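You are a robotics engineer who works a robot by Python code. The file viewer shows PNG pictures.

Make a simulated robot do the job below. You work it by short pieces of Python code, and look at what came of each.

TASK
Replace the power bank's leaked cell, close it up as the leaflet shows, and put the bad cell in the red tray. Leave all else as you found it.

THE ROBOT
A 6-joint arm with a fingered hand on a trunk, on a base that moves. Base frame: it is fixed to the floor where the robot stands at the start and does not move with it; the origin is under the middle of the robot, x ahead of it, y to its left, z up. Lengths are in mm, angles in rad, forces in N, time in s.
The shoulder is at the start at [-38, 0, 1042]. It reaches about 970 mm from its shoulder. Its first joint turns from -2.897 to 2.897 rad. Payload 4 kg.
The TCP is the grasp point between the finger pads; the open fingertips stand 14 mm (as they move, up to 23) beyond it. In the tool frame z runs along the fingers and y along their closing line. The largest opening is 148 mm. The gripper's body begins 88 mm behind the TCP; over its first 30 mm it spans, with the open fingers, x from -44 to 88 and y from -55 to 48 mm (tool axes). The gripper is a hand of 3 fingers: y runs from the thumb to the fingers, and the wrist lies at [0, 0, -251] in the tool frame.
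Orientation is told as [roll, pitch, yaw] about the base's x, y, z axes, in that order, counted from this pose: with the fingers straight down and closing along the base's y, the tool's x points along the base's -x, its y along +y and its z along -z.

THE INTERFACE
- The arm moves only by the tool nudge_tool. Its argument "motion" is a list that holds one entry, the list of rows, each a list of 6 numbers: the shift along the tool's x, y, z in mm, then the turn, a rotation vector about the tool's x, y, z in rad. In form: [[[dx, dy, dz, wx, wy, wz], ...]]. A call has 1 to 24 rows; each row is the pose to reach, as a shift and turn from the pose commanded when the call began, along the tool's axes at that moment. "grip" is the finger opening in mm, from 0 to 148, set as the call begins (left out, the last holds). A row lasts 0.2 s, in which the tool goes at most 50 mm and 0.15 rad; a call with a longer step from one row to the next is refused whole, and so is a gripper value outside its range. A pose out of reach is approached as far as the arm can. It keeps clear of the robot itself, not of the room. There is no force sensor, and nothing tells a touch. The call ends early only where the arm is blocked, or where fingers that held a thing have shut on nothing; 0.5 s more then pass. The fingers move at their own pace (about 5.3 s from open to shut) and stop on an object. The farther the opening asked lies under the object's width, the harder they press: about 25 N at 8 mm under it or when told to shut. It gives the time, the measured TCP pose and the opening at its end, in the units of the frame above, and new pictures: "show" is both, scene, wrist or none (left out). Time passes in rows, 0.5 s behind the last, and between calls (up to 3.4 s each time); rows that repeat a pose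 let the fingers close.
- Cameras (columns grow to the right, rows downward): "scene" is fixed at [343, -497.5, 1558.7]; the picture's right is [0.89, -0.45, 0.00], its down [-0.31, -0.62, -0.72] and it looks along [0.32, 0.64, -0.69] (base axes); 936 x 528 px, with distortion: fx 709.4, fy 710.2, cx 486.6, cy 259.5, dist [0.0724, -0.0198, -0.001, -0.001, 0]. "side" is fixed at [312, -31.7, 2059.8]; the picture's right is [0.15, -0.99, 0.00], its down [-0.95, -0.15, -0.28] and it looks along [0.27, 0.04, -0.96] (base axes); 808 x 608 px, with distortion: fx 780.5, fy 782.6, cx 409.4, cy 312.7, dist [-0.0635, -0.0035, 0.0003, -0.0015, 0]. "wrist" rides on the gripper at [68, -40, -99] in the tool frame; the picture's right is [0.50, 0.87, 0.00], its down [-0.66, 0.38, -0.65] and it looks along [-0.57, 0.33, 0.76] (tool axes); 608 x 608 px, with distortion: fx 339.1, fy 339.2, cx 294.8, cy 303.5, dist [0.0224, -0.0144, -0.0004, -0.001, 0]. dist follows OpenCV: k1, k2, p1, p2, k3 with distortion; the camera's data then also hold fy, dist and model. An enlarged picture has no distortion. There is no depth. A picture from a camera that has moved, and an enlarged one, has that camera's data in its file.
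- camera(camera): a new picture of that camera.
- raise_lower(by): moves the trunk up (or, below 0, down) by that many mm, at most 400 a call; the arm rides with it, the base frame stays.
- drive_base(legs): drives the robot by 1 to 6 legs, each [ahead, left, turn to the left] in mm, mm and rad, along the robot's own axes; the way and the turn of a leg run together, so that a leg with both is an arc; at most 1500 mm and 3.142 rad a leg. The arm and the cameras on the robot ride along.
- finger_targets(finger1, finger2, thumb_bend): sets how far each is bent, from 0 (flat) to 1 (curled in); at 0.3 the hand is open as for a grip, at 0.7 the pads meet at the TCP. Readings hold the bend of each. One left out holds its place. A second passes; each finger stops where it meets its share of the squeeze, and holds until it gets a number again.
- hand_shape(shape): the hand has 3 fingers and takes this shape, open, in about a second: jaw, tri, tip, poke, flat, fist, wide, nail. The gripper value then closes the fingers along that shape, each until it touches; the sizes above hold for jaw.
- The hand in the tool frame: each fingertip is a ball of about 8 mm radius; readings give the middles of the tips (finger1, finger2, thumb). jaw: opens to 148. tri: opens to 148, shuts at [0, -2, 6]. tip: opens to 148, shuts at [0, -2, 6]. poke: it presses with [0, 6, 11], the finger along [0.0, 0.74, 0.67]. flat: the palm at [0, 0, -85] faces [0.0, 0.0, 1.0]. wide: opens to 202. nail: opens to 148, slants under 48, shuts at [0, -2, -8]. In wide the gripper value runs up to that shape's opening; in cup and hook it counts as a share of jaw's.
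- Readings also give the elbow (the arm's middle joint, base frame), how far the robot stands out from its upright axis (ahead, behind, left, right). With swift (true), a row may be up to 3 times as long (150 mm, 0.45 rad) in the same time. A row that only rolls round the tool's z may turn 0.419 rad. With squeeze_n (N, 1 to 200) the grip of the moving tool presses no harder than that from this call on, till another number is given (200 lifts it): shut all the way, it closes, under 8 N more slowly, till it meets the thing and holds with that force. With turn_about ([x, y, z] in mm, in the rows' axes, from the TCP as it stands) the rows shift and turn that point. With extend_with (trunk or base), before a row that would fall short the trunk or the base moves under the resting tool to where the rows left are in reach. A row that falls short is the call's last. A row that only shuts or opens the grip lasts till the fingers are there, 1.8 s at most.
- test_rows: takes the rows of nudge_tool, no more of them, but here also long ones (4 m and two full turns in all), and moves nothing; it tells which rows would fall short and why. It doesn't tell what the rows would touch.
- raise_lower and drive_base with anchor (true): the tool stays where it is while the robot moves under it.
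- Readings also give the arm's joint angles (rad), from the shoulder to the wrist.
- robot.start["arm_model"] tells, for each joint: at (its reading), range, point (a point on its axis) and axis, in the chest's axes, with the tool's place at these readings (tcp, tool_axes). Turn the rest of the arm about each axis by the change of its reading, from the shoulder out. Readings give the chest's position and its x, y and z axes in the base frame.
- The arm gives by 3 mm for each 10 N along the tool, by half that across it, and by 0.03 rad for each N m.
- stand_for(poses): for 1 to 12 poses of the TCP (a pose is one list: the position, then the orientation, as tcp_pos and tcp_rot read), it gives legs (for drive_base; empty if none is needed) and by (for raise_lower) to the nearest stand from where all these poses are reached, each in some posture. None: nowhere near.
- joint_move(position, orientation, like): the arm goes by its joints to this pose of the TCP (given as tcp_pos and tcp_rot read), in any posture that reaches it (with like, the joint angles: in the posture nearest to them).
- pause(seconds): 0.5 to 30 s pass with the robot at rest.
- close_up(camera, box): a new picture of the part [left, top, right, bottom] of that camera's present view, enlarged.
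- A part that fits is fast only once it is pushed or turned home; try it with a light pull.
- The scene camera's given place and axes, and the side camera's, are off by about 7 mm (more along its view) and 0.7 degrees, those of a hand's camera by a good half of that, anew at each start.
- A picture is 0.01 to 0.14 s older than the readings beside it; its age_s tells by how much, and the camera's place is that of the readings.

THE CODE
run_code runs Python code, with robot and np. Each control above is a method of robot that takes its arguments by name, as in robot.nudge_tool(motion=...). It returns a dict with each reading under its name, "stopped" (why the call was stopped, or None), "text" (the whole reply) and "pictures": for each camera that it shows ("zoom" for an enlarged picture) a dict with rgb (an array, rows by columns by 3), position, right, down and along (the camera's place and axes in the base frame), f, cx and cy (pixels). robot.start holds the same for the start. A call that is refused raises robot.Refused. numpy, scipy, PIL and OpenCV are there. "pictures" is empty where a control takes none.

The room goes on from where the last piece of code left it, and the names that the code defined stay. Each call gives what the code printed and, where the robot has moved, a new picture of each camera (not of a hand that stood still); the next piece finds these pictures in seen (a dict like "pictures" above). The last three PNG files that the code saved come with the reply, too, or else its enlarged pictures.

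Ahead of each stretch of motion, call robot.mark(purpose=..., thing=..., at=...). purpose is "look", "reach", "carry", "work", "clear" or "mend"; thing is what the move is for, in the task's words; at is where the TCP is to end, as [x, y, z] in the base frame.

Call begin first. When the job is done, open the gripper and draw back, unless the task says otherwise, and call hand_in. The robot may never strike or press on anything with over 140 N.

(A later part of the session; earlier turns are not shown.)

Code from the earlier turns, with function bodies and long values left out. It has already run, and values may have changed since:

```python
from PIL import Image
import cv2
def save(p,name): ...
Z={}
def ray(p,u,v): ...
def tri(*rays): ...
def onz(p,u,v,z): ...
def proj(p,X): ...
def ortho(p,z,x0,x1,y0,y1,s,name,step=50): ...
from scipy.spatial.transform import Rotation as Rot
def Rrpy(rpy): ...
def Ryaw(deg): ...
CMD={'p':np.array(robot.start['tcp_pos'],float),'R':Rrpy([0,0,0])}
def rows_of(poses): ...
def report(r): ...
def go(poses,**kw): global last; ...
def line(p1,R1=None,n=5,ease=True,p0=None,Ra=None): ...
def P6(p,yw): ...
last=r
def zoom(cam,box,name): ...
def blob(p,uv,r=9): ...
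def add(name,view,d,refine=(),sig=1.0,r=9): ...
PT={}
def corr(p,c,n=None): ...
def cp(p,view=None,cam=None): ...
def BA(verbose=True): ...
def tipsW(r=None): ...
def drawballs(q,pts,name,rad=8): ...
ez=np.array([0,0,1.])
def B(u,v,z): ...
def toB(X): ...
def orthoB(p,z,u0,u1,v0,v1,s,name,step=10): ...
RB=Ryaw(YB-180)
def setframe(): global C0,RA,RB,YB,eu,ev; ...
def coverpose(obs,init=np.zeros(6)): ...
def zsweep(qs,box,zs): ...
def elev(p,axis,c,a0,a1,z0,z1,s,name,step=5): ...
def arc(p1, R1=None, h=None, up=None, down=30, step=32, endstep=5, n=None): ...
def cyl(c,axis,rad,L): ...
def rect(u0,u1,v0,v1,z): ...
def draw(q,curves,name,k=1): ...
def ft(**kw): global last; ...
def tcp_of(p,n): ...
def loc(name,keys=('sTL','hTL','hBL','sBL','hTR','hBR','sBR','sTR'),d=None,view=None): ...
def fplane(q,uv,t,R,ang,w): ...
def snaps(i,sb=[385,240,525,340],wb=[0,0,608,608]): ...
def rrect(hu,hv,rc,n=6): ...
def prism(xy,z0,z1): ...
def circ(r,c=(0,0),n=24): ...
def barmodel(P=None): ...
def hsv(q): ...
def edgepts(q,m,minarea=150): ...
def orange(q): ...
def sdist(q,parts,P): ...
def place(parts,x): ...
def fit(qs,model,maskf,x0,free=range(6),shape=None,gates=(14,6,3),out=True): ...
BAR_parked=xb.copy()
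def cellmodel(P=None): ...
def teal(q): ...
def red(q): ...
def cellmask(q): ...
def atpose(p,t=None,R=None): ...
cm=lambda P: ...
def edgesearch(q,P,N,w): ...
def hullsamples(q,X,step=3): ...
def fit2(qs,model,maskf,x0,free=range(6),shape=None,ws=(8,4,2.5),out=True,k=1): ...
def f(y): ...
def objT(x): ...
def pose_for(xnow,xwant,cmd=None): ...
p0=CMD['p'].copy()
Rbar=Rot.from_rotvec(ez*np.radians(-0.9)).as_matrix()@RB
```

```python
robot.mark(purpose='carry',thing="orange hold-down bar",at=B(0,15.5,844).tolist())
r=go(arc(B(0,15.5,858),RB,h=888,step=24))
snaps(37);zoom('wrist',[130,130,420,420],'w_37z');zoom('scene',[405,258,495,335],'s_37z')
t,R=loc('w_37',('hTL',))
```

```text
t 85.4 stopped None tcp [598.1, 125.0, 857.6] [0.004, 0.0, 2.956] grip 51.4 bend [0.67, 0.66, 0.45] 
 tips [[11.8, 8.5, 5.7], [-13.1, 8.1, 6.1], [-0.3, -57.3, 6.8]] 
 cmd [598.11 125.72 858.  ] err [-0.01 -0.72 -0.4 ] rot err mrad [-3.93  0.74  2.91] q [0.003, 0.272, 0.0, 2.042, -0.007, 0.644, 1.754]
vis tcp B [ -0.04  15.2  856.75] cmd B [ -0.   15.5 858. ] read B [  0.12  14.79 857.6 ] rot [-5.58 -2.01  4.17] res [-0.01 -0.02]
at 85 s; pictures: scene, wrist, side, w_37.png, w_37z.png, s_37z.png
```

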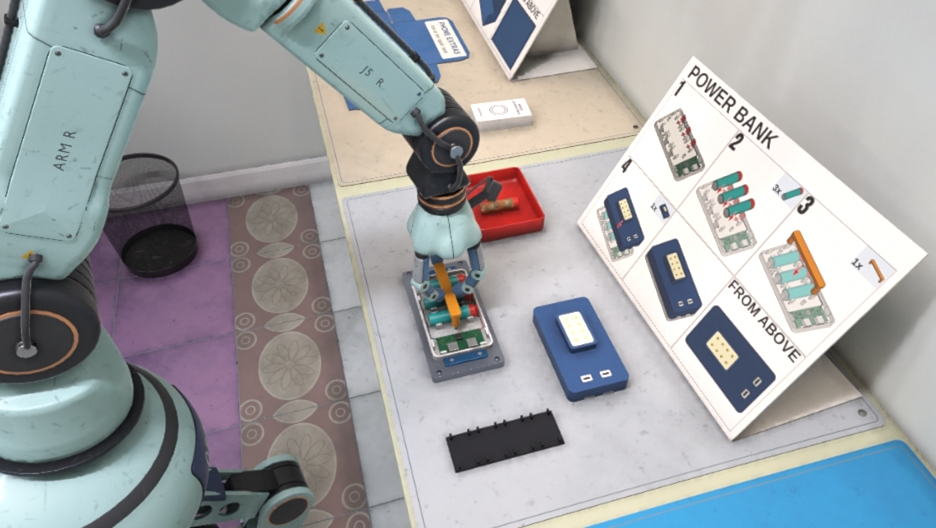

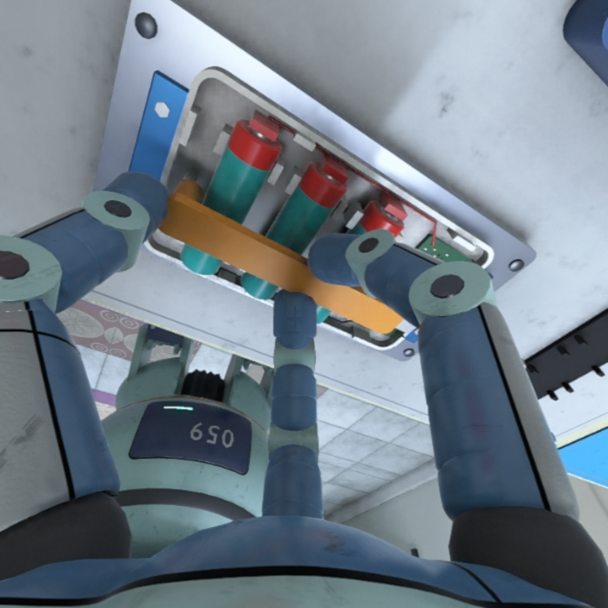

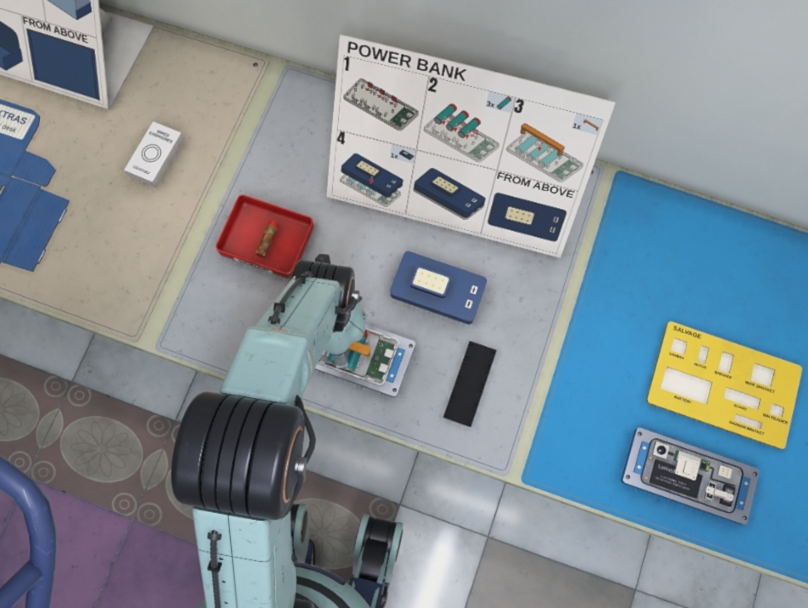

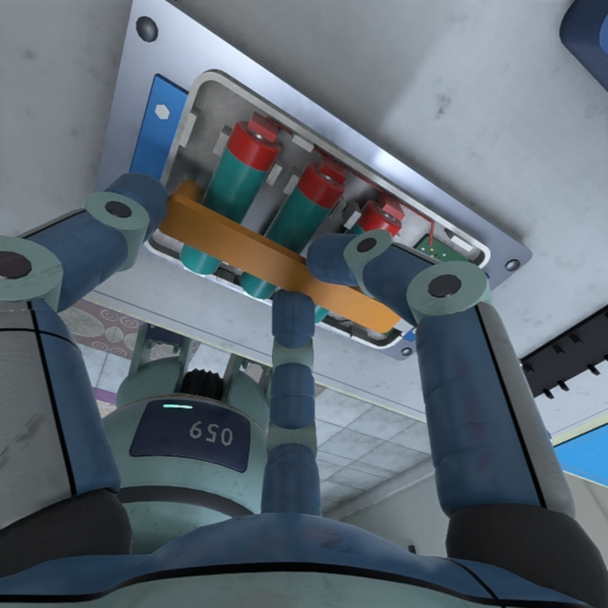

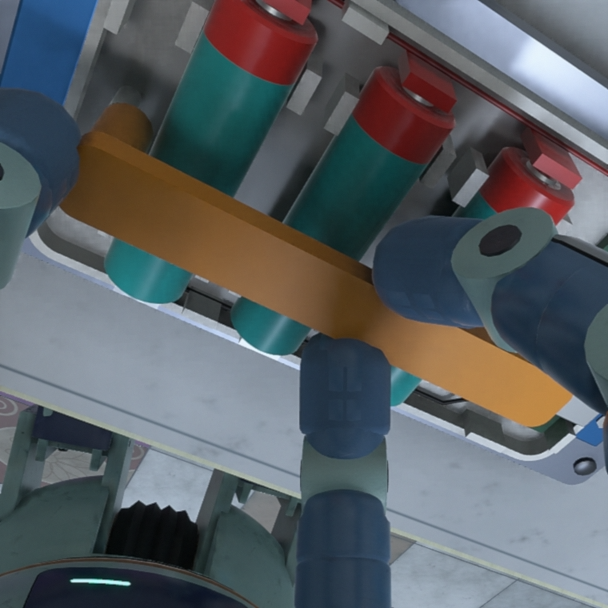

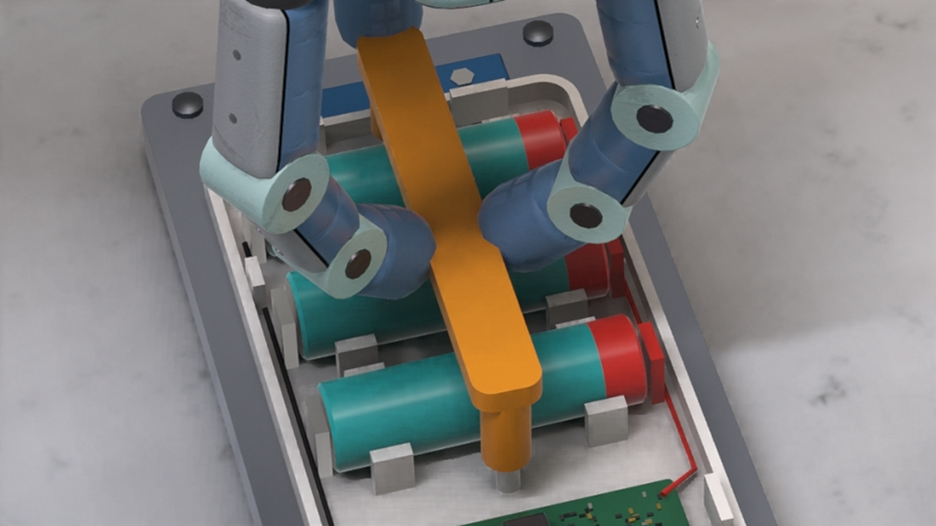

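```python
t,R=loc('w_37',d={'sTL':(147,29),'hTL':blob(Z['w_37'],(163,112),12),'sBR':(407,352),'sTR':(513,265)})
x=fit2([cp(Z['w_12z'],'w12'),cp(Z['in2']),cp(Z['w_14'],'w_14'),cp(Z['in1'])],barmodel,orange,[0,16.8,840.3,0,0,0],free=[0,1,2,5],shape=[7,52,3.9,5,46.9,4.5,24.2],ws=(5,3,2.5),out=False)
BAR0=x[:6];BARP=x[6:]
xb=fit2([cp(Z['w_37z'],'w_37'),cp(Z['s_37z'])],barmodel,orange,[0,15,853,0,0,0],ws=(12,6,3,2.5))
def legs(x):
    p,Rr=objT(np.array(x,float));return toB(p+np.array([[0,s*BARP[4],-BARP[6]] for s in (1,-1)])@Rr.T)
print(legs(xb),legs(BAR0))
```

```text
vis tcp B [  0.06  15.23 857.29] cmd B [ -0.   15.5 858. ] read B [  0.12  14.79 857.6 ] rot [-5.77 -1.98  3.47] res [-0.1  -0.34  0.29  0.08 -0.16  0.09 -0.13  0.37]
fit [  0.04  16.99 840.29   0.     0.     0.04   7.02  51.91   3.96   5.48  46.91   4.69  24.48] n [299, 271, 137, 205] med 0.03 sd [0.01 0.03 0.03 0.01 0.01 0.04 0.09 0.06 0.1  0.04 0.15]
fit [  0.02  14.91 852.15  -0.4    1.06  -0.15] n [238, 239] med 0.23 sd [0.01 0.04 0.02 0.03 0.09 0.01]
[[ -0.32  61.65 827.35]
 [ -0.55 -32.17 828.  ]] [[  0.01  63.9  815.81]
 [  0.07 -29.93 815.81]]
at 85 s; pictures: f0.png, f1.png
```

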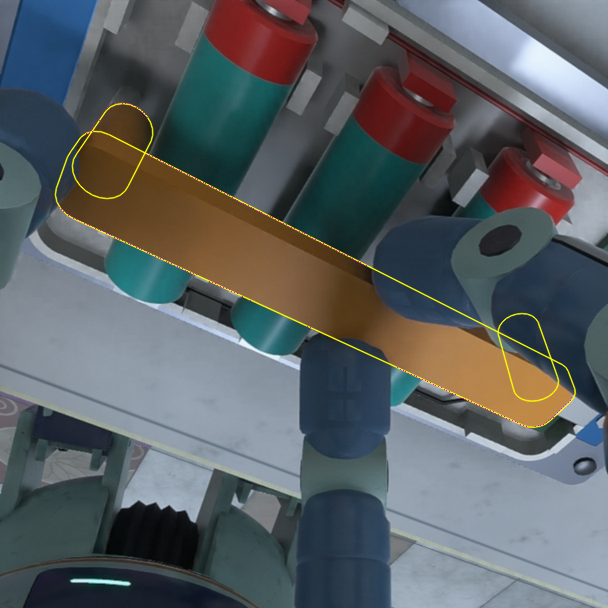

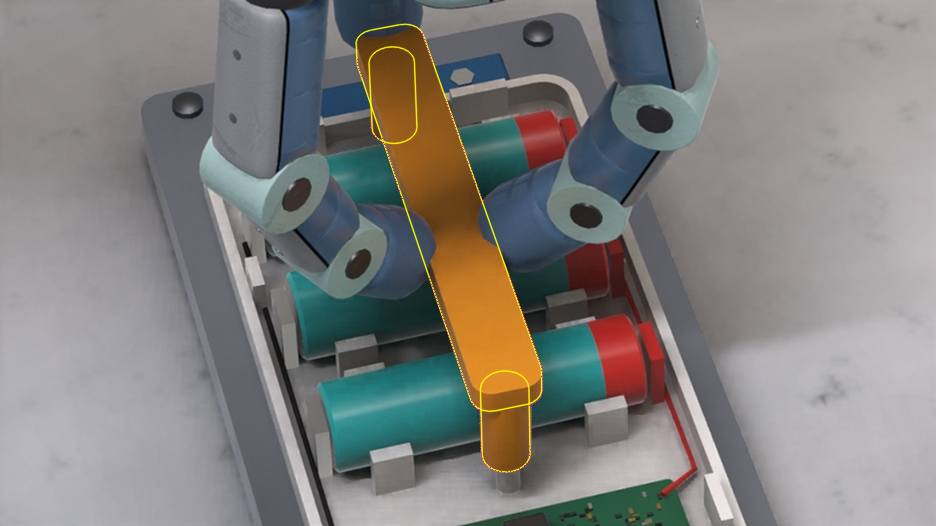

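```python
cmd37=dict(CMD)
path=[pose_for(xb,[0,16.9,z,0,0,0]) for z in (852,851.3,850,848,846)]
r=go(path)
snaps(38);zoom('wrist',[130,130,420,420],'w_38z');zoom('scene',[405,258,495,335],'s_38z')
def loc2(name,keys=('sTL','hTL','sBR','sTR'),ref='w_37'):
    # match the screws against a picture where they were picked by hand
    q=cp(Z[name]);qr=cp(Z[ref],ref);d={}
    for k in keys:
        u,v,z=toB(PT[k]);a=orthoB(qr,z,u-5,u+5,v-5,v+5,8,None).astype(np.float32);b=orthoB(q,z,u-10,u+10,v-10,v+10,8,None).astype(np.float32)
        m=cv2.matchTemplate(b,a,cv2.TM_CCOEFF_NORMED);i,j=np.unravel_index(m.argmax(),m.shape)
        if m.max()>0.75: d[k]=proj(q,B(u-(i-40)/8,v-(j-40)/8,z))[0]
    print(list(d));return loc(name,d=d)
t,R=loc2('w_38')
x38=fit2([cp(Z['w_38z'],'w_38'),cp(Z['s_38z'])],barmodel,orange,[0,16.9,846,0,0,0],ws=(12,6,3,2.5),out=False);print(legs(x38))
```

```text
t 86.8 stopped None tcp [597.9, 126.3, 851.5] [-0.005, 0.019, 2.955] grip 51.4 bend [0.66, 0.67, 0.45] 
 tips [[11.8, 8.5, 5.7], [-13.1, 8.1, 6.1], [-0.1, -58.3, 6.7]] 
 cmd [598.36 127.65 851.85] err [-0.46 -1.35 -0.35] rot err mrad [-1.98 -0.19 -0.6 ] q [0.002, 0.274, 0.0, 2.063, 0.002, 0.602, 1.749]
['sTL', 'hTL', 'sBR', 'sTR']
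vis tcp B [ -0.74  17.12 851.71] cmd B [ -0.13  17.45 851.85] read B [ -0.32  16.03 851.5 ] rot [-3.6  -2.13  2.1 ] res [ 0.09 -0.22  0.15  0.04 -0.01  0.07 -0.17  0.14]
fit [ -0.64  16.9  846.69   0.03  -1.1    0.05] n [244, 223] med 0.22 sd [0.01 0.04 0.02 0.03 0.12 0.02]
[[ -0.21  63.83 822.24]
 [ -0.13 -30.   822.18]]
at 87 s; pictures: scene, wrist, side, w_38.png, w_38z.png, s_38z.png
```

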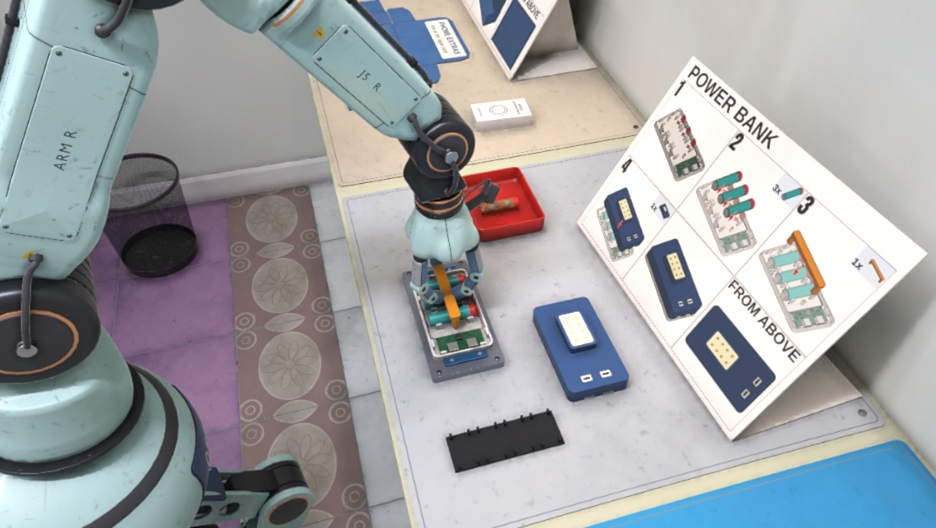

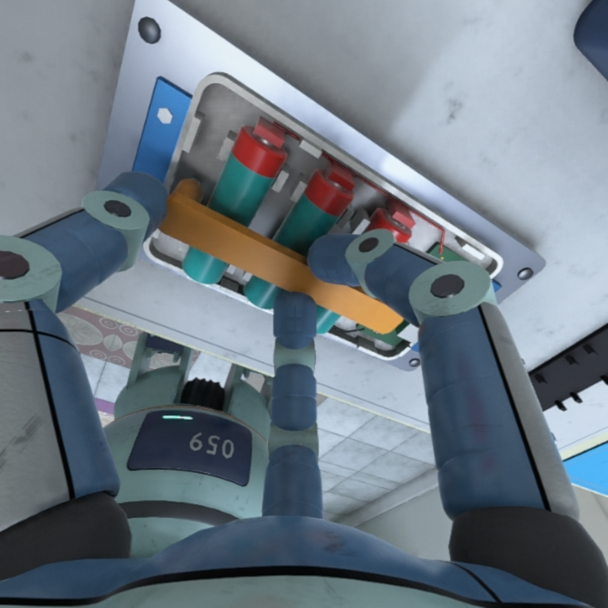

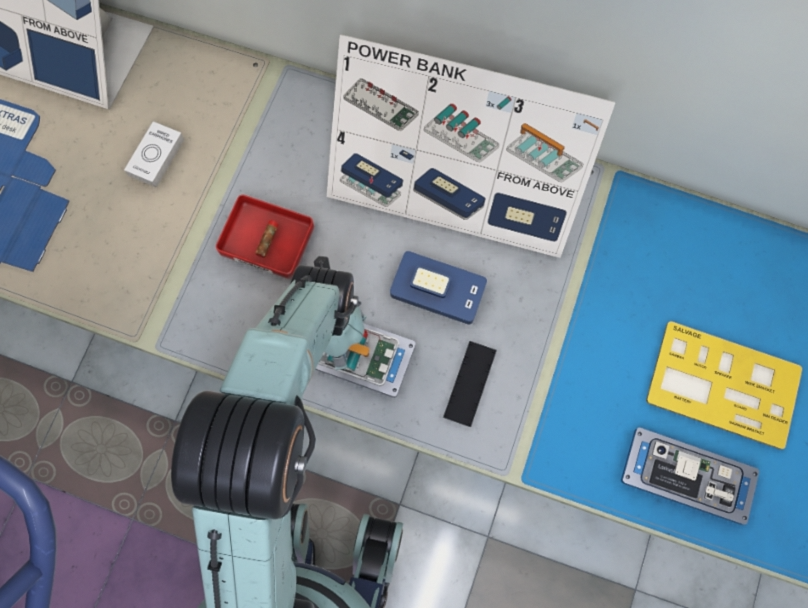

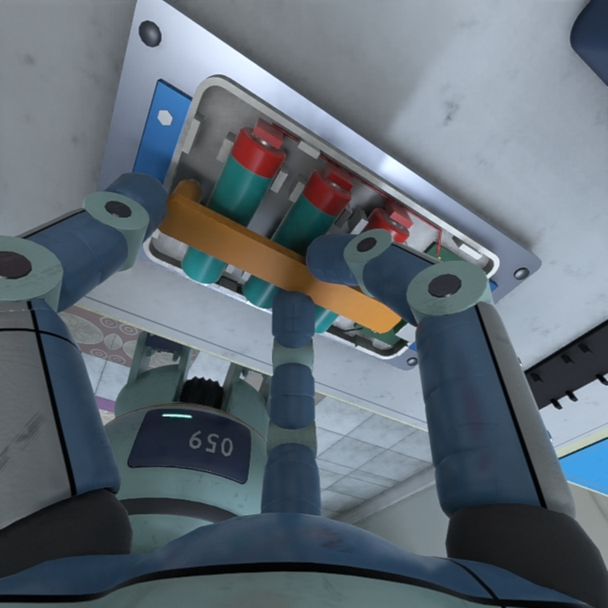

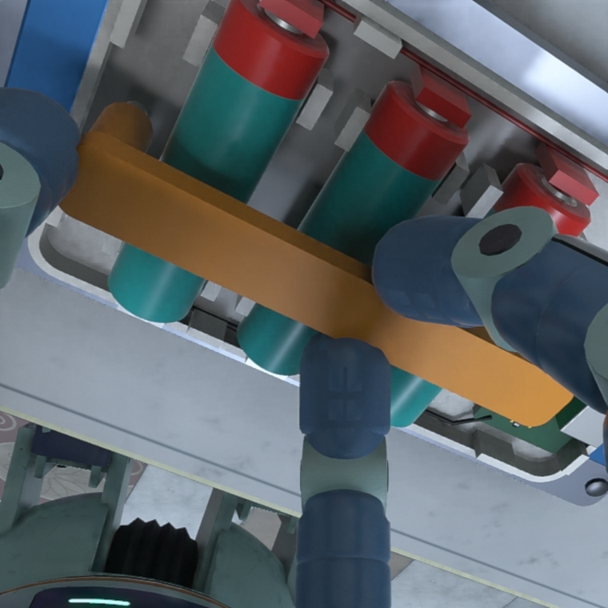

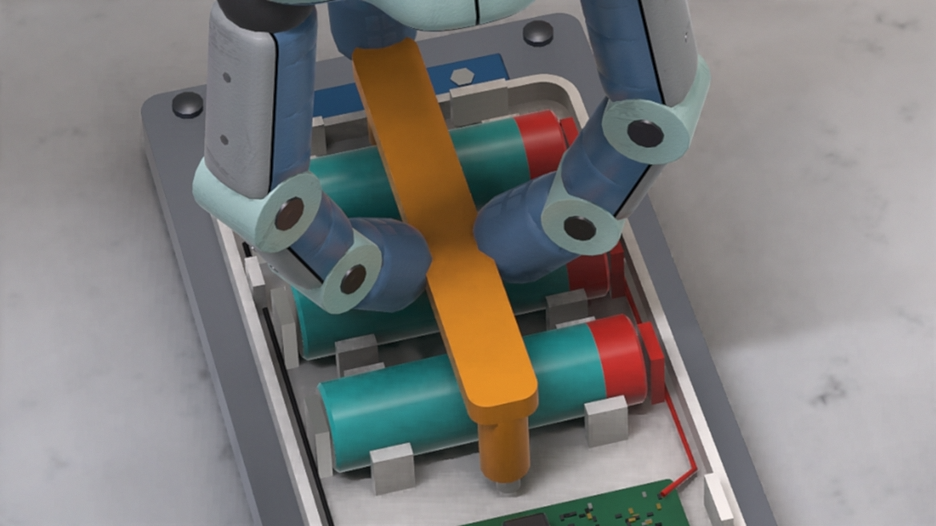

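```python
robot.mark(purpose='work',thing="orange hold-down bar",at=B(0.3,17.4,842).tolist())
path=[pose_for(x38,[-0.15,16.9,z,0,-0.4,0.04]) for z in (844.5,842,840,838,836.3)]
r=go(path)
snaps(39);zoom('wrist',[130,130,420,420],'w_39z');zoom('scene',[405,262,495,335],'s_39z')
t,R=loc2('w_39')
x39=fit2([cp(Z['w_39z'],'w_39'),cp(Z['s_39z'])],barmodel,orange,[0,16.9,841,0,0,0],ws=(12,6,3,2.5),out=False);print(legs(x39))
```

```text
t 88.2 stopped None tcp [600.0, 124.2, 845.9] [-0.003, 0.014, 2.961] grip 53.1 bend [0.67, 0.67, 0.45] 
 tips [[12.4, 5.6, 5.2], [-13.3, 5.9, 5.1], [0.9, -61.2, 3.8]] 
 cmd [598.9  127.55 841.45] err [ 1.1  -3.35  4.45] rot err mrad [-4.7  -7.02  5.59] q [0.005, 0.29, 0.0, 2.054, 0.002, 0.602, 1.744]
['sTL', 'hTL', 'sBR', 'sTR']
vis tcp B [  0.75  15.25 847.19] cmd B [  0.43  17.45 841.45] read B [  2.14  14.36 845.9 ] rot [-5.49 -7.38  1.28] res [-0.18  0.04 -0.03  0.12  0.27 -0.1   0.15 -0.13]
fit [  0.65  17.33 843.57   0.66   1.55   0.03] n [245, 231] med 0.23 sd [0.01 0.04 0.02 0.03 0.11 0.02]
[[ -0.03  64.53 819.64]
 [  0.   -29.29 818.56]]
at 88 s; pictures: scene, wrist, side, w_39.png, w_39z.png, s_39z.png
```

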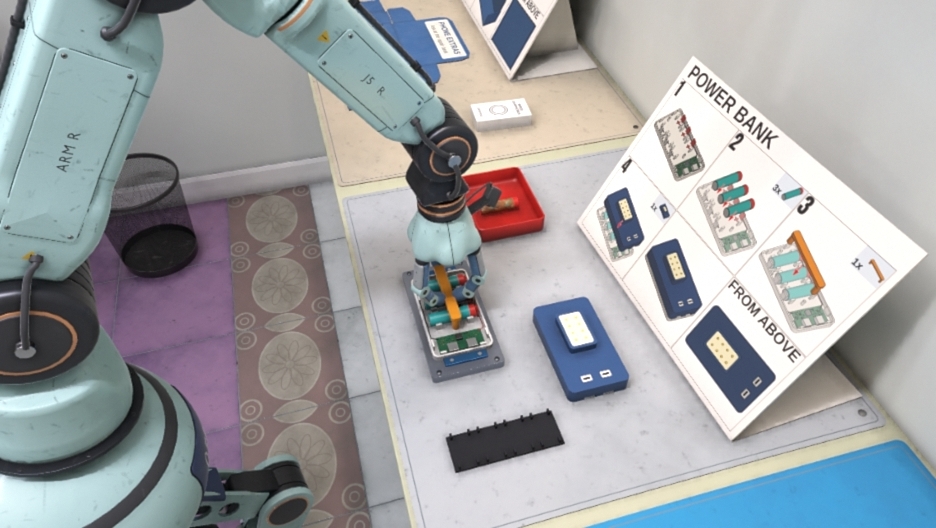

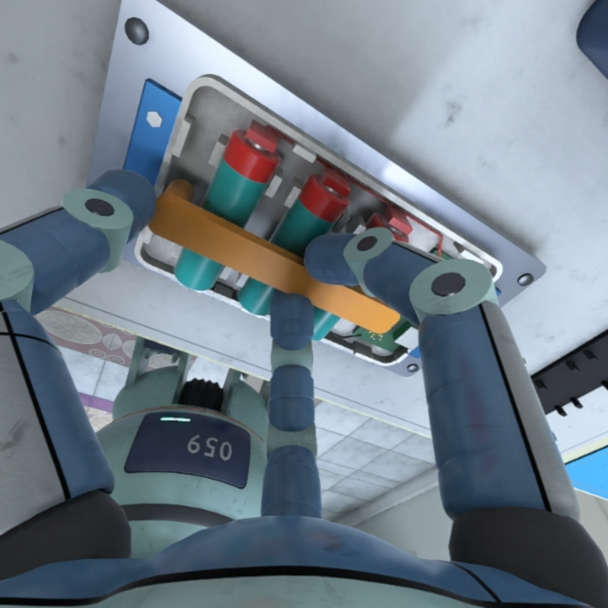

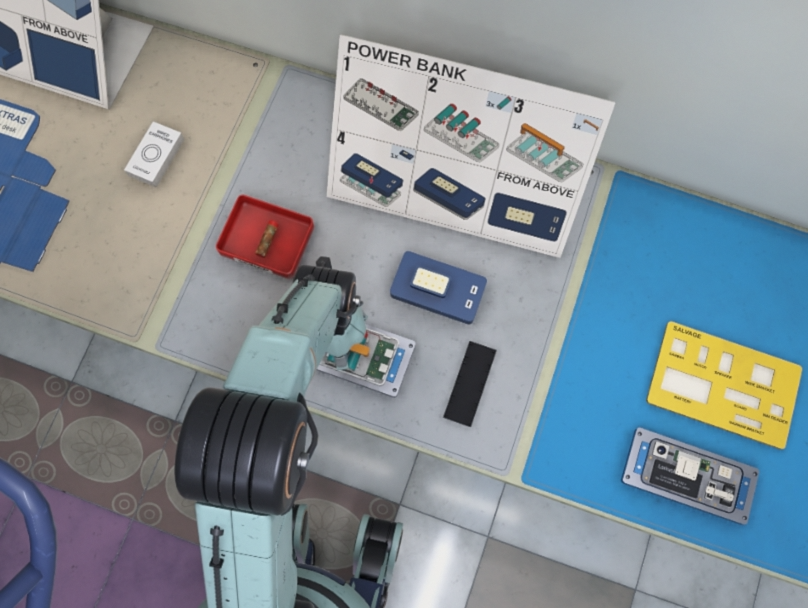

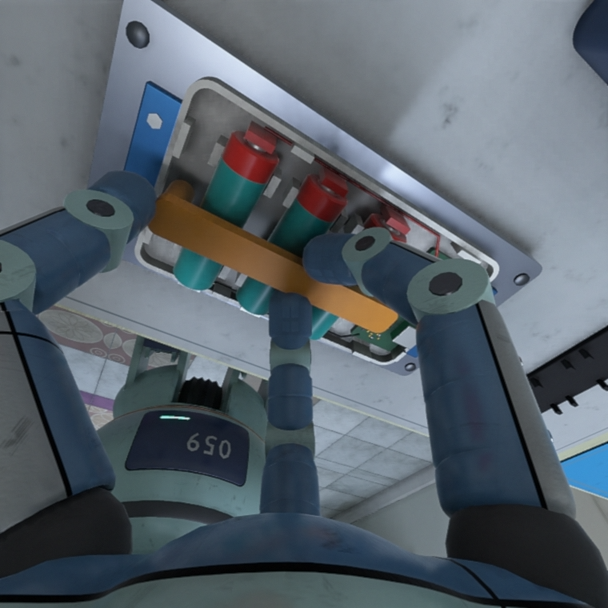

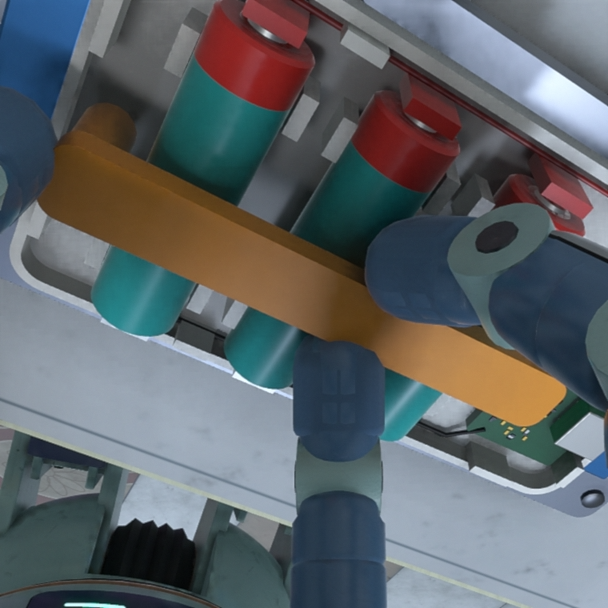

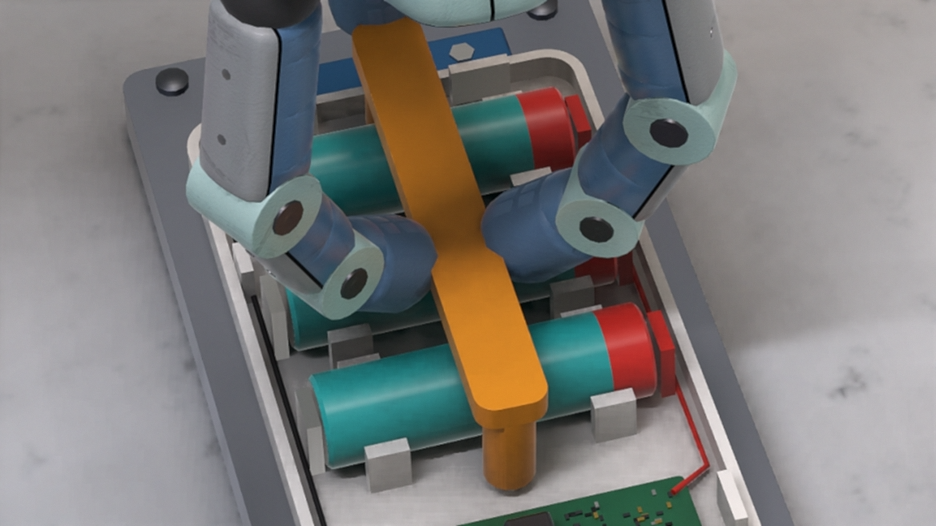

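```python
r=go([(B(0.2,16.5,848),RB)])
r=ft(finger1=0.63,finger2=0.63,thumb_bend=0.39)
r=go([(B(0.2,15,854),RB),(B(0.2,11,862),RB),(B(0.2,9.5,864),RB)])
r=ft(finger1=0.705,finger2=0.705,thumb_bend=0.58)
snaps(40);zoom('wrist',[130,130,420,420],'w_40z');zoom('scene',[405,262,495,335],'s_40z')
t,R=loc2('w_40');print(toB(t+np.array(last['fingertips'])@R.T))
x40=fit2([cp(Z['w_40z'],'w_40'),cp(Z['s_40z'])],barmodel,orange,[0,16.9,843,0,0,0],ws=(12,6,3,2.5),out=False);print(legs(x40))
```

```text
t 88.9 stopped None tcp [599.5, 126.9, 848.3] [0.004, 0.0, 2.953] grip 52.3 bend [0.67, 0.67, 0.43] 
 tips [[13.0, 5.9, 5.2], [-13.3, 5.9, 5.1], [-0.2, -60.2, 5.9]] 
 cmd [598.5  126.66 848.  ] err [1.   0.24 0.3 ] rot err mrad [-3.93  0.75 -0.09] q [0.003, 0.293, 0.0, 2.044, -0.005, 0.623, 1.756]
t 89.8 stopped None tcp [599.3, 126.8, 847.8] [0.004, -0.002, 2.953] grip 64.5 bend [0.63, 0.63, 0.41] 
 tips [[19.4, 11.3, 4.3], [-18.5, 10.9, 5.4], [0.1, -66.7, 4.8]] 
 cmd [598.5  126.66 848.  ] err [ 0.8   0.14 -0.2 ] rot err mrad [-3.55  2.71 -0.08] q [0.003, 0.293, 0.0, 2.044, -0.003, 0.623, 1.754]
t 90.7 stopped None tcp [596.5, 119.4, 864.3] [0.003, -0.002, 2.953] grip 63.4 bend [0.63, 0.63, 0.42] 
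 tips [[19.4, 11.3, 4.3], [-18.4, 11.0, 5.9], [0.1, -66.7, 4.8]] 
 cmd [597.19 119.78 864.  ] err [-0.69 -0.38  0.3 ] rot err mrad [-2.57  2.53 -0.08] q [0.019, 0.258, 0.0, 2.042, 0.002, 0.66, 1.737]
t 91.6 stopped None tcp [596.5, 119.4, 864.2] [0.004, -0.002, 2.953] grip 22.8 bend [0.7, 0.69, 0.57] 
 tips [[6.1, 4.6, 5.7], [-7.7, 4.9, 5.5], [-0.2, -31.7, 6.0]] 
 cmd [597.19 119.78 864.  ] err [-0.69 -0.38  0.2 ] rot err mrad [-3.55  2.71 -0.08] q [0.019, 0.258, 0.0, 2.04, 0.002, 0.661, 1.737]
['hTL', 'sTR']
vis tcp B [  0.03   9.32 863.44] cmd B [  0.2   9.5 864. ] read B [ -0.4    8.99 864.2 ] rot [-0.88  0.26  0.31] res [-0.04 -0.28 -0.08  0.23]
[[  6.14   4.72 857.75]
 [ -7.66   4.41 857.95]
 [ -0.18  41.01 857.42]]
fit [  0.25  16.92 841.43   0.07   0.33  -0.1 ] n [165, 172] med 0.23 sd [0.01 0.02 0.03 0.06 0.1  0.02]
[[  0.19  63.86 817.  ]
 [  0.03 -29.97 816.89]]
at 92 s; pictures: scene, wrist, side, w_40.png, w_40z.png, s_40z.png
```

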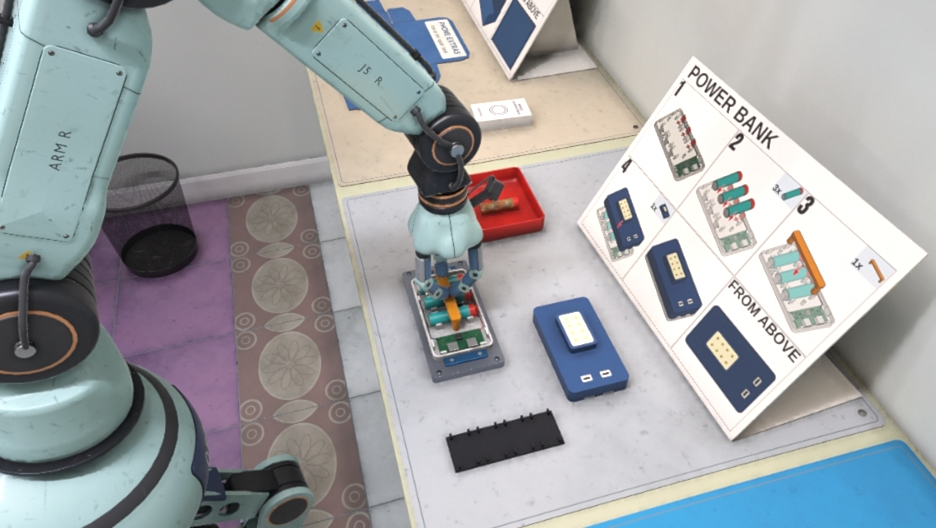

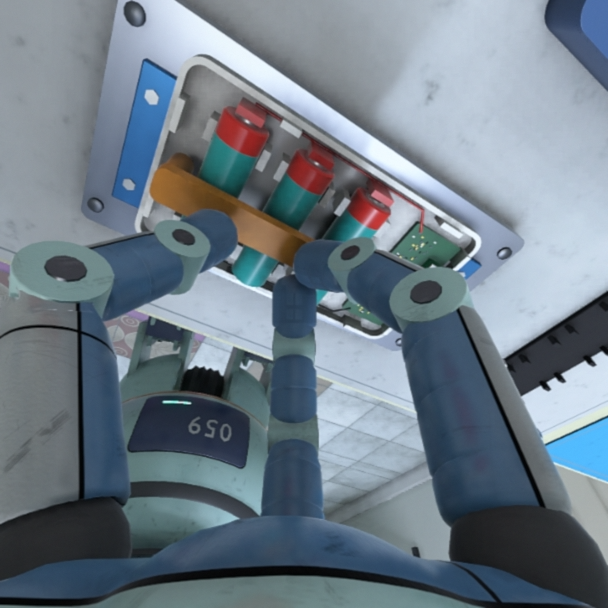

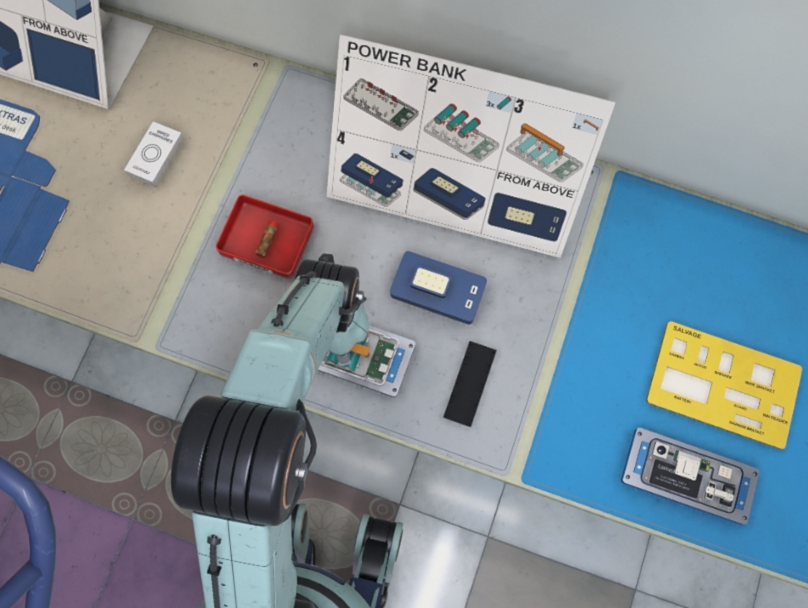

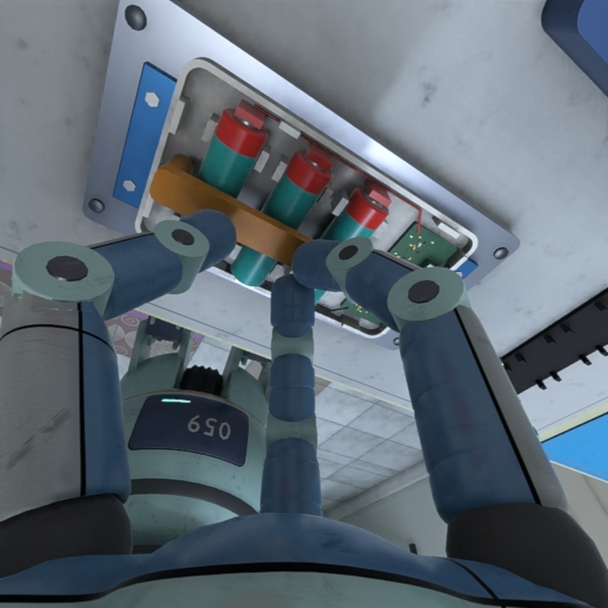

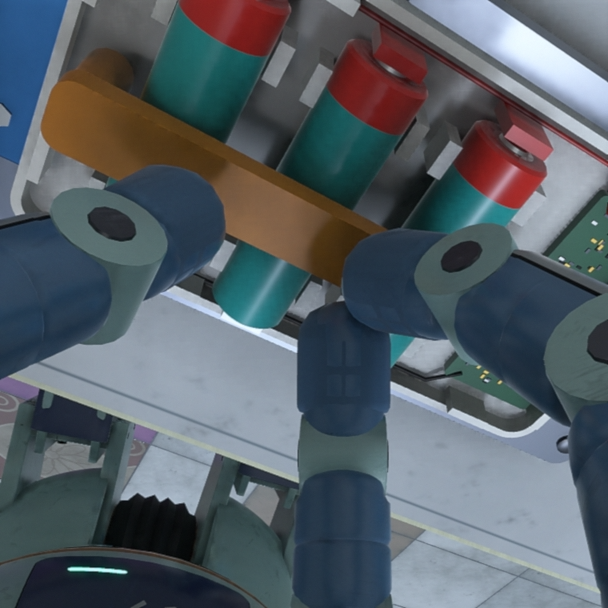

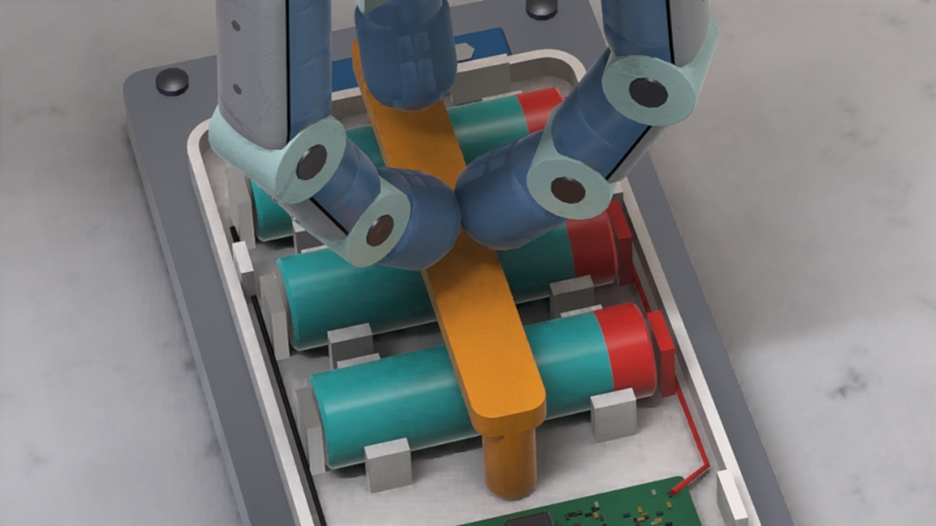

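```python
robot.mark(purpose='work',thing="orange hold-down bar",at=B(0.4,9,852).tolist())
r=go([(B(0.4,9,z),RB) for z in (859,855,852,849,846)])
snaps(41);zoom('wrist',[130,130,420,420],'w_41z');zoom('scene',[405,262,495,335],'s_41z')
t,R=loc2('w_41');print(toB(t+np.array(last['fingertips'])@R.T))
x41=fit2([cp(Z['w_41z'],'w_41'),cp(Z['s_41z'])],barmodel,orange,[0,16.9,840.5,0,0,0],ws=(12,6,3,2.5),out=False);print(legs(x41))
Image.fromarray(np.hstack([cv2.resize(Z[k]['rgb'][380:520,450:570],None,fx=3,fy=3,interpolation=cv2.INTER_CUBIC) for k in ('in2','s_40z','s_41z')])).save('d1.png')
```

```text
t 92.9 stopped None tcp [595.8, 117.9, 855.6] [0.006, 0.001, 2.953] grip 18.4 bend [0.7, 0.7, 0.58] 
 tips [[7.1, 3.0, 5.5], [-7.4, 2.5, 6.3], [-0.7, -29.9, 6.7]] 
 cmd [597.29 119.26 846.  ] err [-1.49 -1.36  9.6 ] rot err mrad [-6.08  0.14 -0.09] q [0.019, 0.276, 0.0, 2.046, -0.005, 0.639, 1.742]
['hTL', 'sTR']
vis tcp B [ -0.94   7.57 856.1 ] cmd B [  0.4   9.  846. ] read B [ -0.81   7.39 855.6 ] rot [-5.16 -3.48 -1.18] res [ 0.14 -0.07  0.13 -0.18]
[[  6.18   4.53 850.65]
 [ -8.31   5.05 849.78]
 [ -1.57  37.44 849.27]]
fit [  0.03  17.03 840.38   0.2    0.04  -0.08] n [173, 156] med 0.24 sd [0.01 0.02 0.03 0.05 0.12 0.02]
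[[  0.09  64.03 816.06]
 [ -0.05 -29.8  815.73]]
at 93 s; pictures: scene, wrist, side, w_41z.png, s_41z.png, d1.png
```

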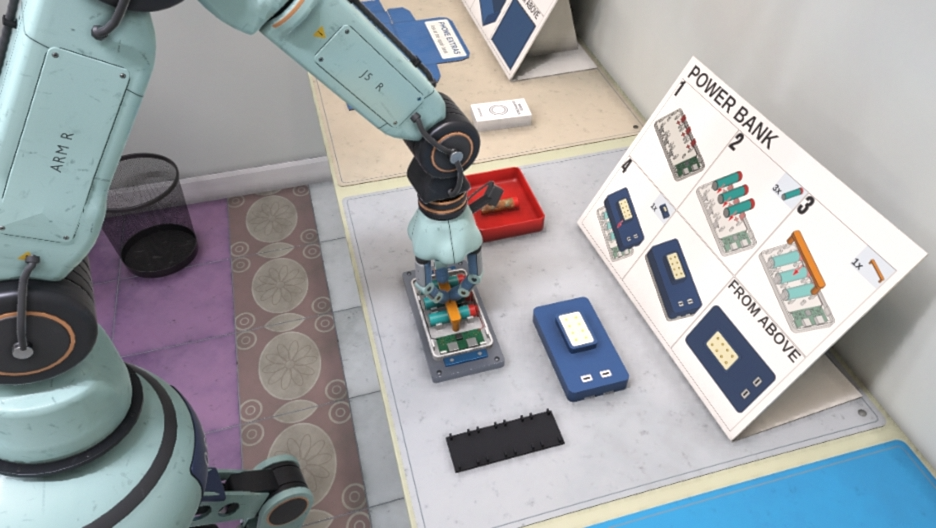

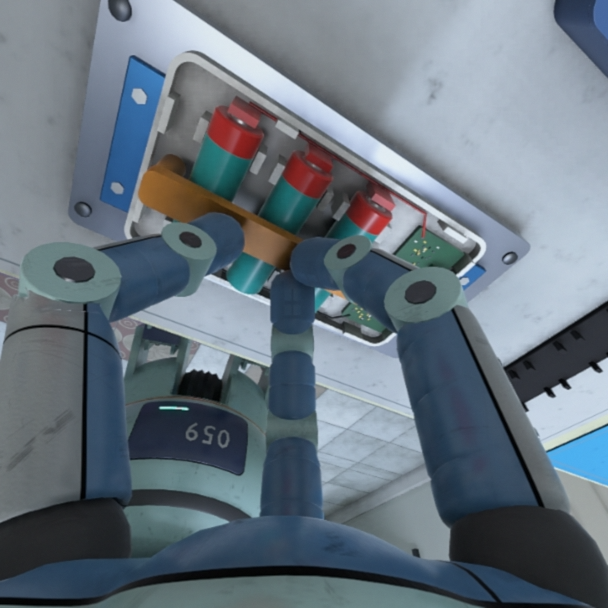

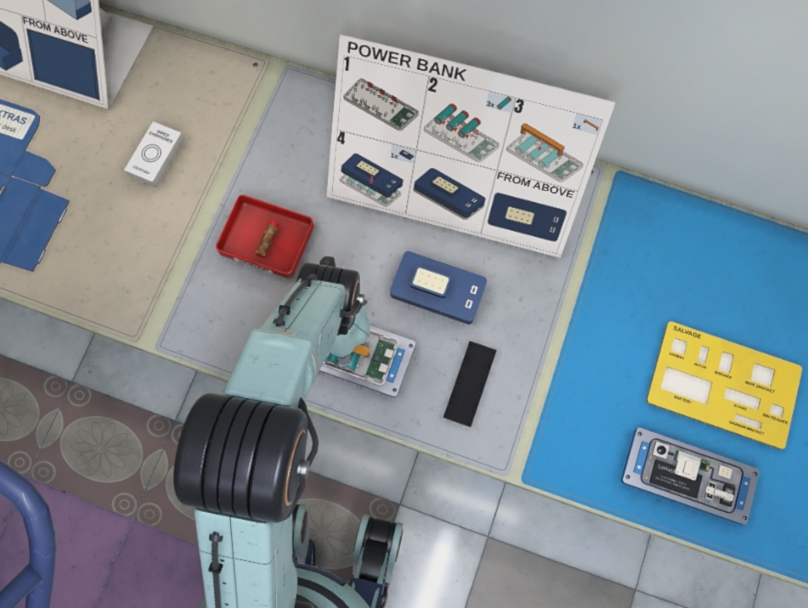

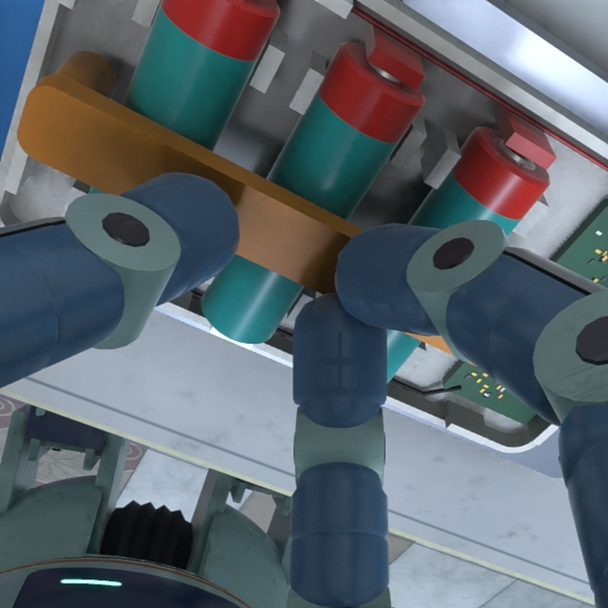

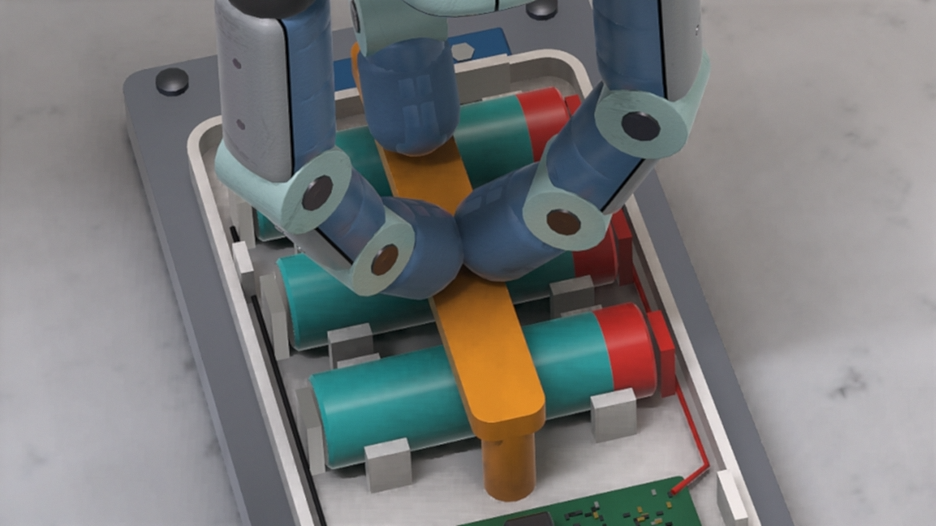

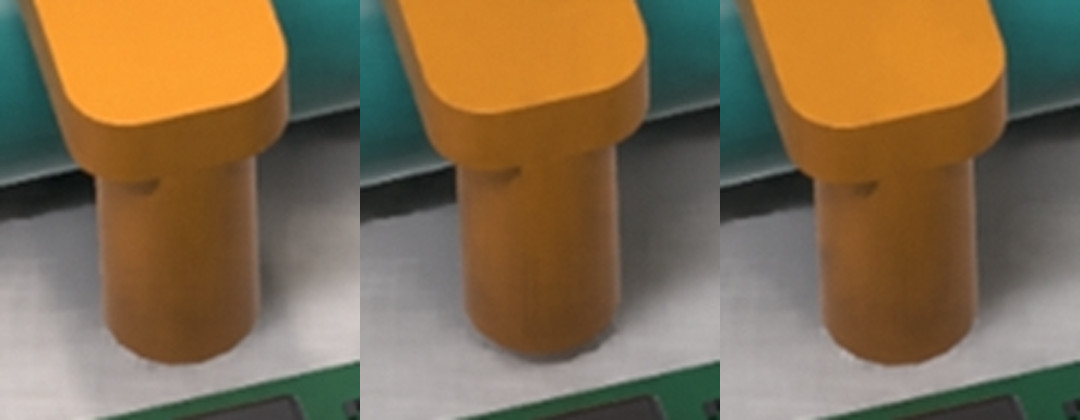

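```python
robot.mark(purpose='work',thing="orange hold-down bar",at=B(0.3,10.5,847).tolist())
r=go([(B(0.4,9.5,854),RB),(B(0.3,10.5,860),RB)],squeeze_n=5)
r=ft(finger1=0.63,finger2=0.63,thumb_bend=0.36)
r=go(line(B(0.3,10.5,843.8),RB,n=3))
r=ft(finger1=0.68,finger2=0.68)
snaps(42);zoom('wrist',[110,110,420,420],'w_42z');zoom('scene',[405,262,495,335],'s_42z')
t,R=loc2('w_42');print(toB(t+np.array(last['fingertips'])@R.T))
x=fit2([cp(Z['w_42z'],'w_42'),cp(Z['s_42z'])],barmodel,orange,[0,16.9,840.5,0,0,0],ws=(12,6,3,2.5),out=False);print(legs(x))
```

```text
t 93.7 stopped None tcp [597.5, 119.8, 860.1] [0.004, -0.002, 2.953] grip 21.4 bend [0.69, 0.7, 0.57] 
 tips [[7.9, 3.7, 6.1], [-6.6, 4.3, 7.6], [0.2, -31.7, 6.1]] 
 cmd [597.47 120.75 860.  ] err [ 0.03 -0.95  0.1 ] rot err mrad [-3.55  2.71 -0.08] q [0.016, 0.267, 0.0, 2.044, -0.002, 0.649, 1.742]
t 94.9 stopped None tcp [597.5, 119.6, 860.1] [0.004, -0.002, 2.953] grip 44.7 bend [0.66, 0.67, 0.49] 
 tips [[13.1, 6.7, 6.3], [-12.7, 6.4, 6.3], [-0.1, -50.6, 6.6]] 
 cmd [597.47 120.75 860.  ] err [ 0.03 -1.15  0.1 ] rot err mrad [-3.55  2.71 -0.08] q [0.016, 0.267, 0.0, 2.044, 0.0, 0.649, 1.74]
t 96.0 stopped None tcp [595.7, 119.9, 843.4] [0.003, -0.002, 2.953] grip 67.1 bend [0.63, 0.63, 0.4] 
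 tips [[17.6, 10.4, 5.2], [-17.8, 9.1, 6.1], [0.5, -69.2, 6.2]] 
 cmd [597.47 120.75 843.8 ] err [-1.77 -0.85 -0.4 ] rot err mrad [-2.57  2.53 -0.08] q [0.017, 0.3, 0.0, 2.053, 0.003, 0.609, 1.737]
t 97.3 stopped None tcp [595.8, 119.7, 843.7] [0.004, -0.002, 2.953] grip 69.8 bend [0.65, 0.66, 0.37] 
 tips [[14.5, 7.1, 7.5], [-13.1, 6.8, 7.4], [0.0, -75.2, 5.7]] 
 cmd [597.47 120.75 843.8 ] err [-1.67 -1.05 -0.1 ] rot err mrad [-3.55  2.71 -0.08] q [0.016, 0.298, 0.0, 2.053, 0.0, 0.611, 1.74]
['hTL', 'sBR', 'sTR']
vis tcp B [ -0.47  10.2  843.62] cmd B [  0.3  10.5 843.8] read B [ -1.14   9.16 843.7 ] rot [-2.07  0.54 -0.39] res [ 0.   -0.1   0.02  0.05  0.05  0.01]
[[ 14.02   3.08 836.13]
 [-13.58   3.39 836.24]
 [ -0.44  85.39 837.76]]
fit [  0.05  17.06 840.23   0.03   0.03  -0.12] n [268, 224] med 0.23 sd [0.01 0.02 0.02 0.03 0.08 0.01]
[[  0.14  63.99 815.77]
 [ -0.06 -29.84 815.72]]
at 97 s; pictures: scene, wrist, side, w_42.png, w_42z.png, s_42z.png
```

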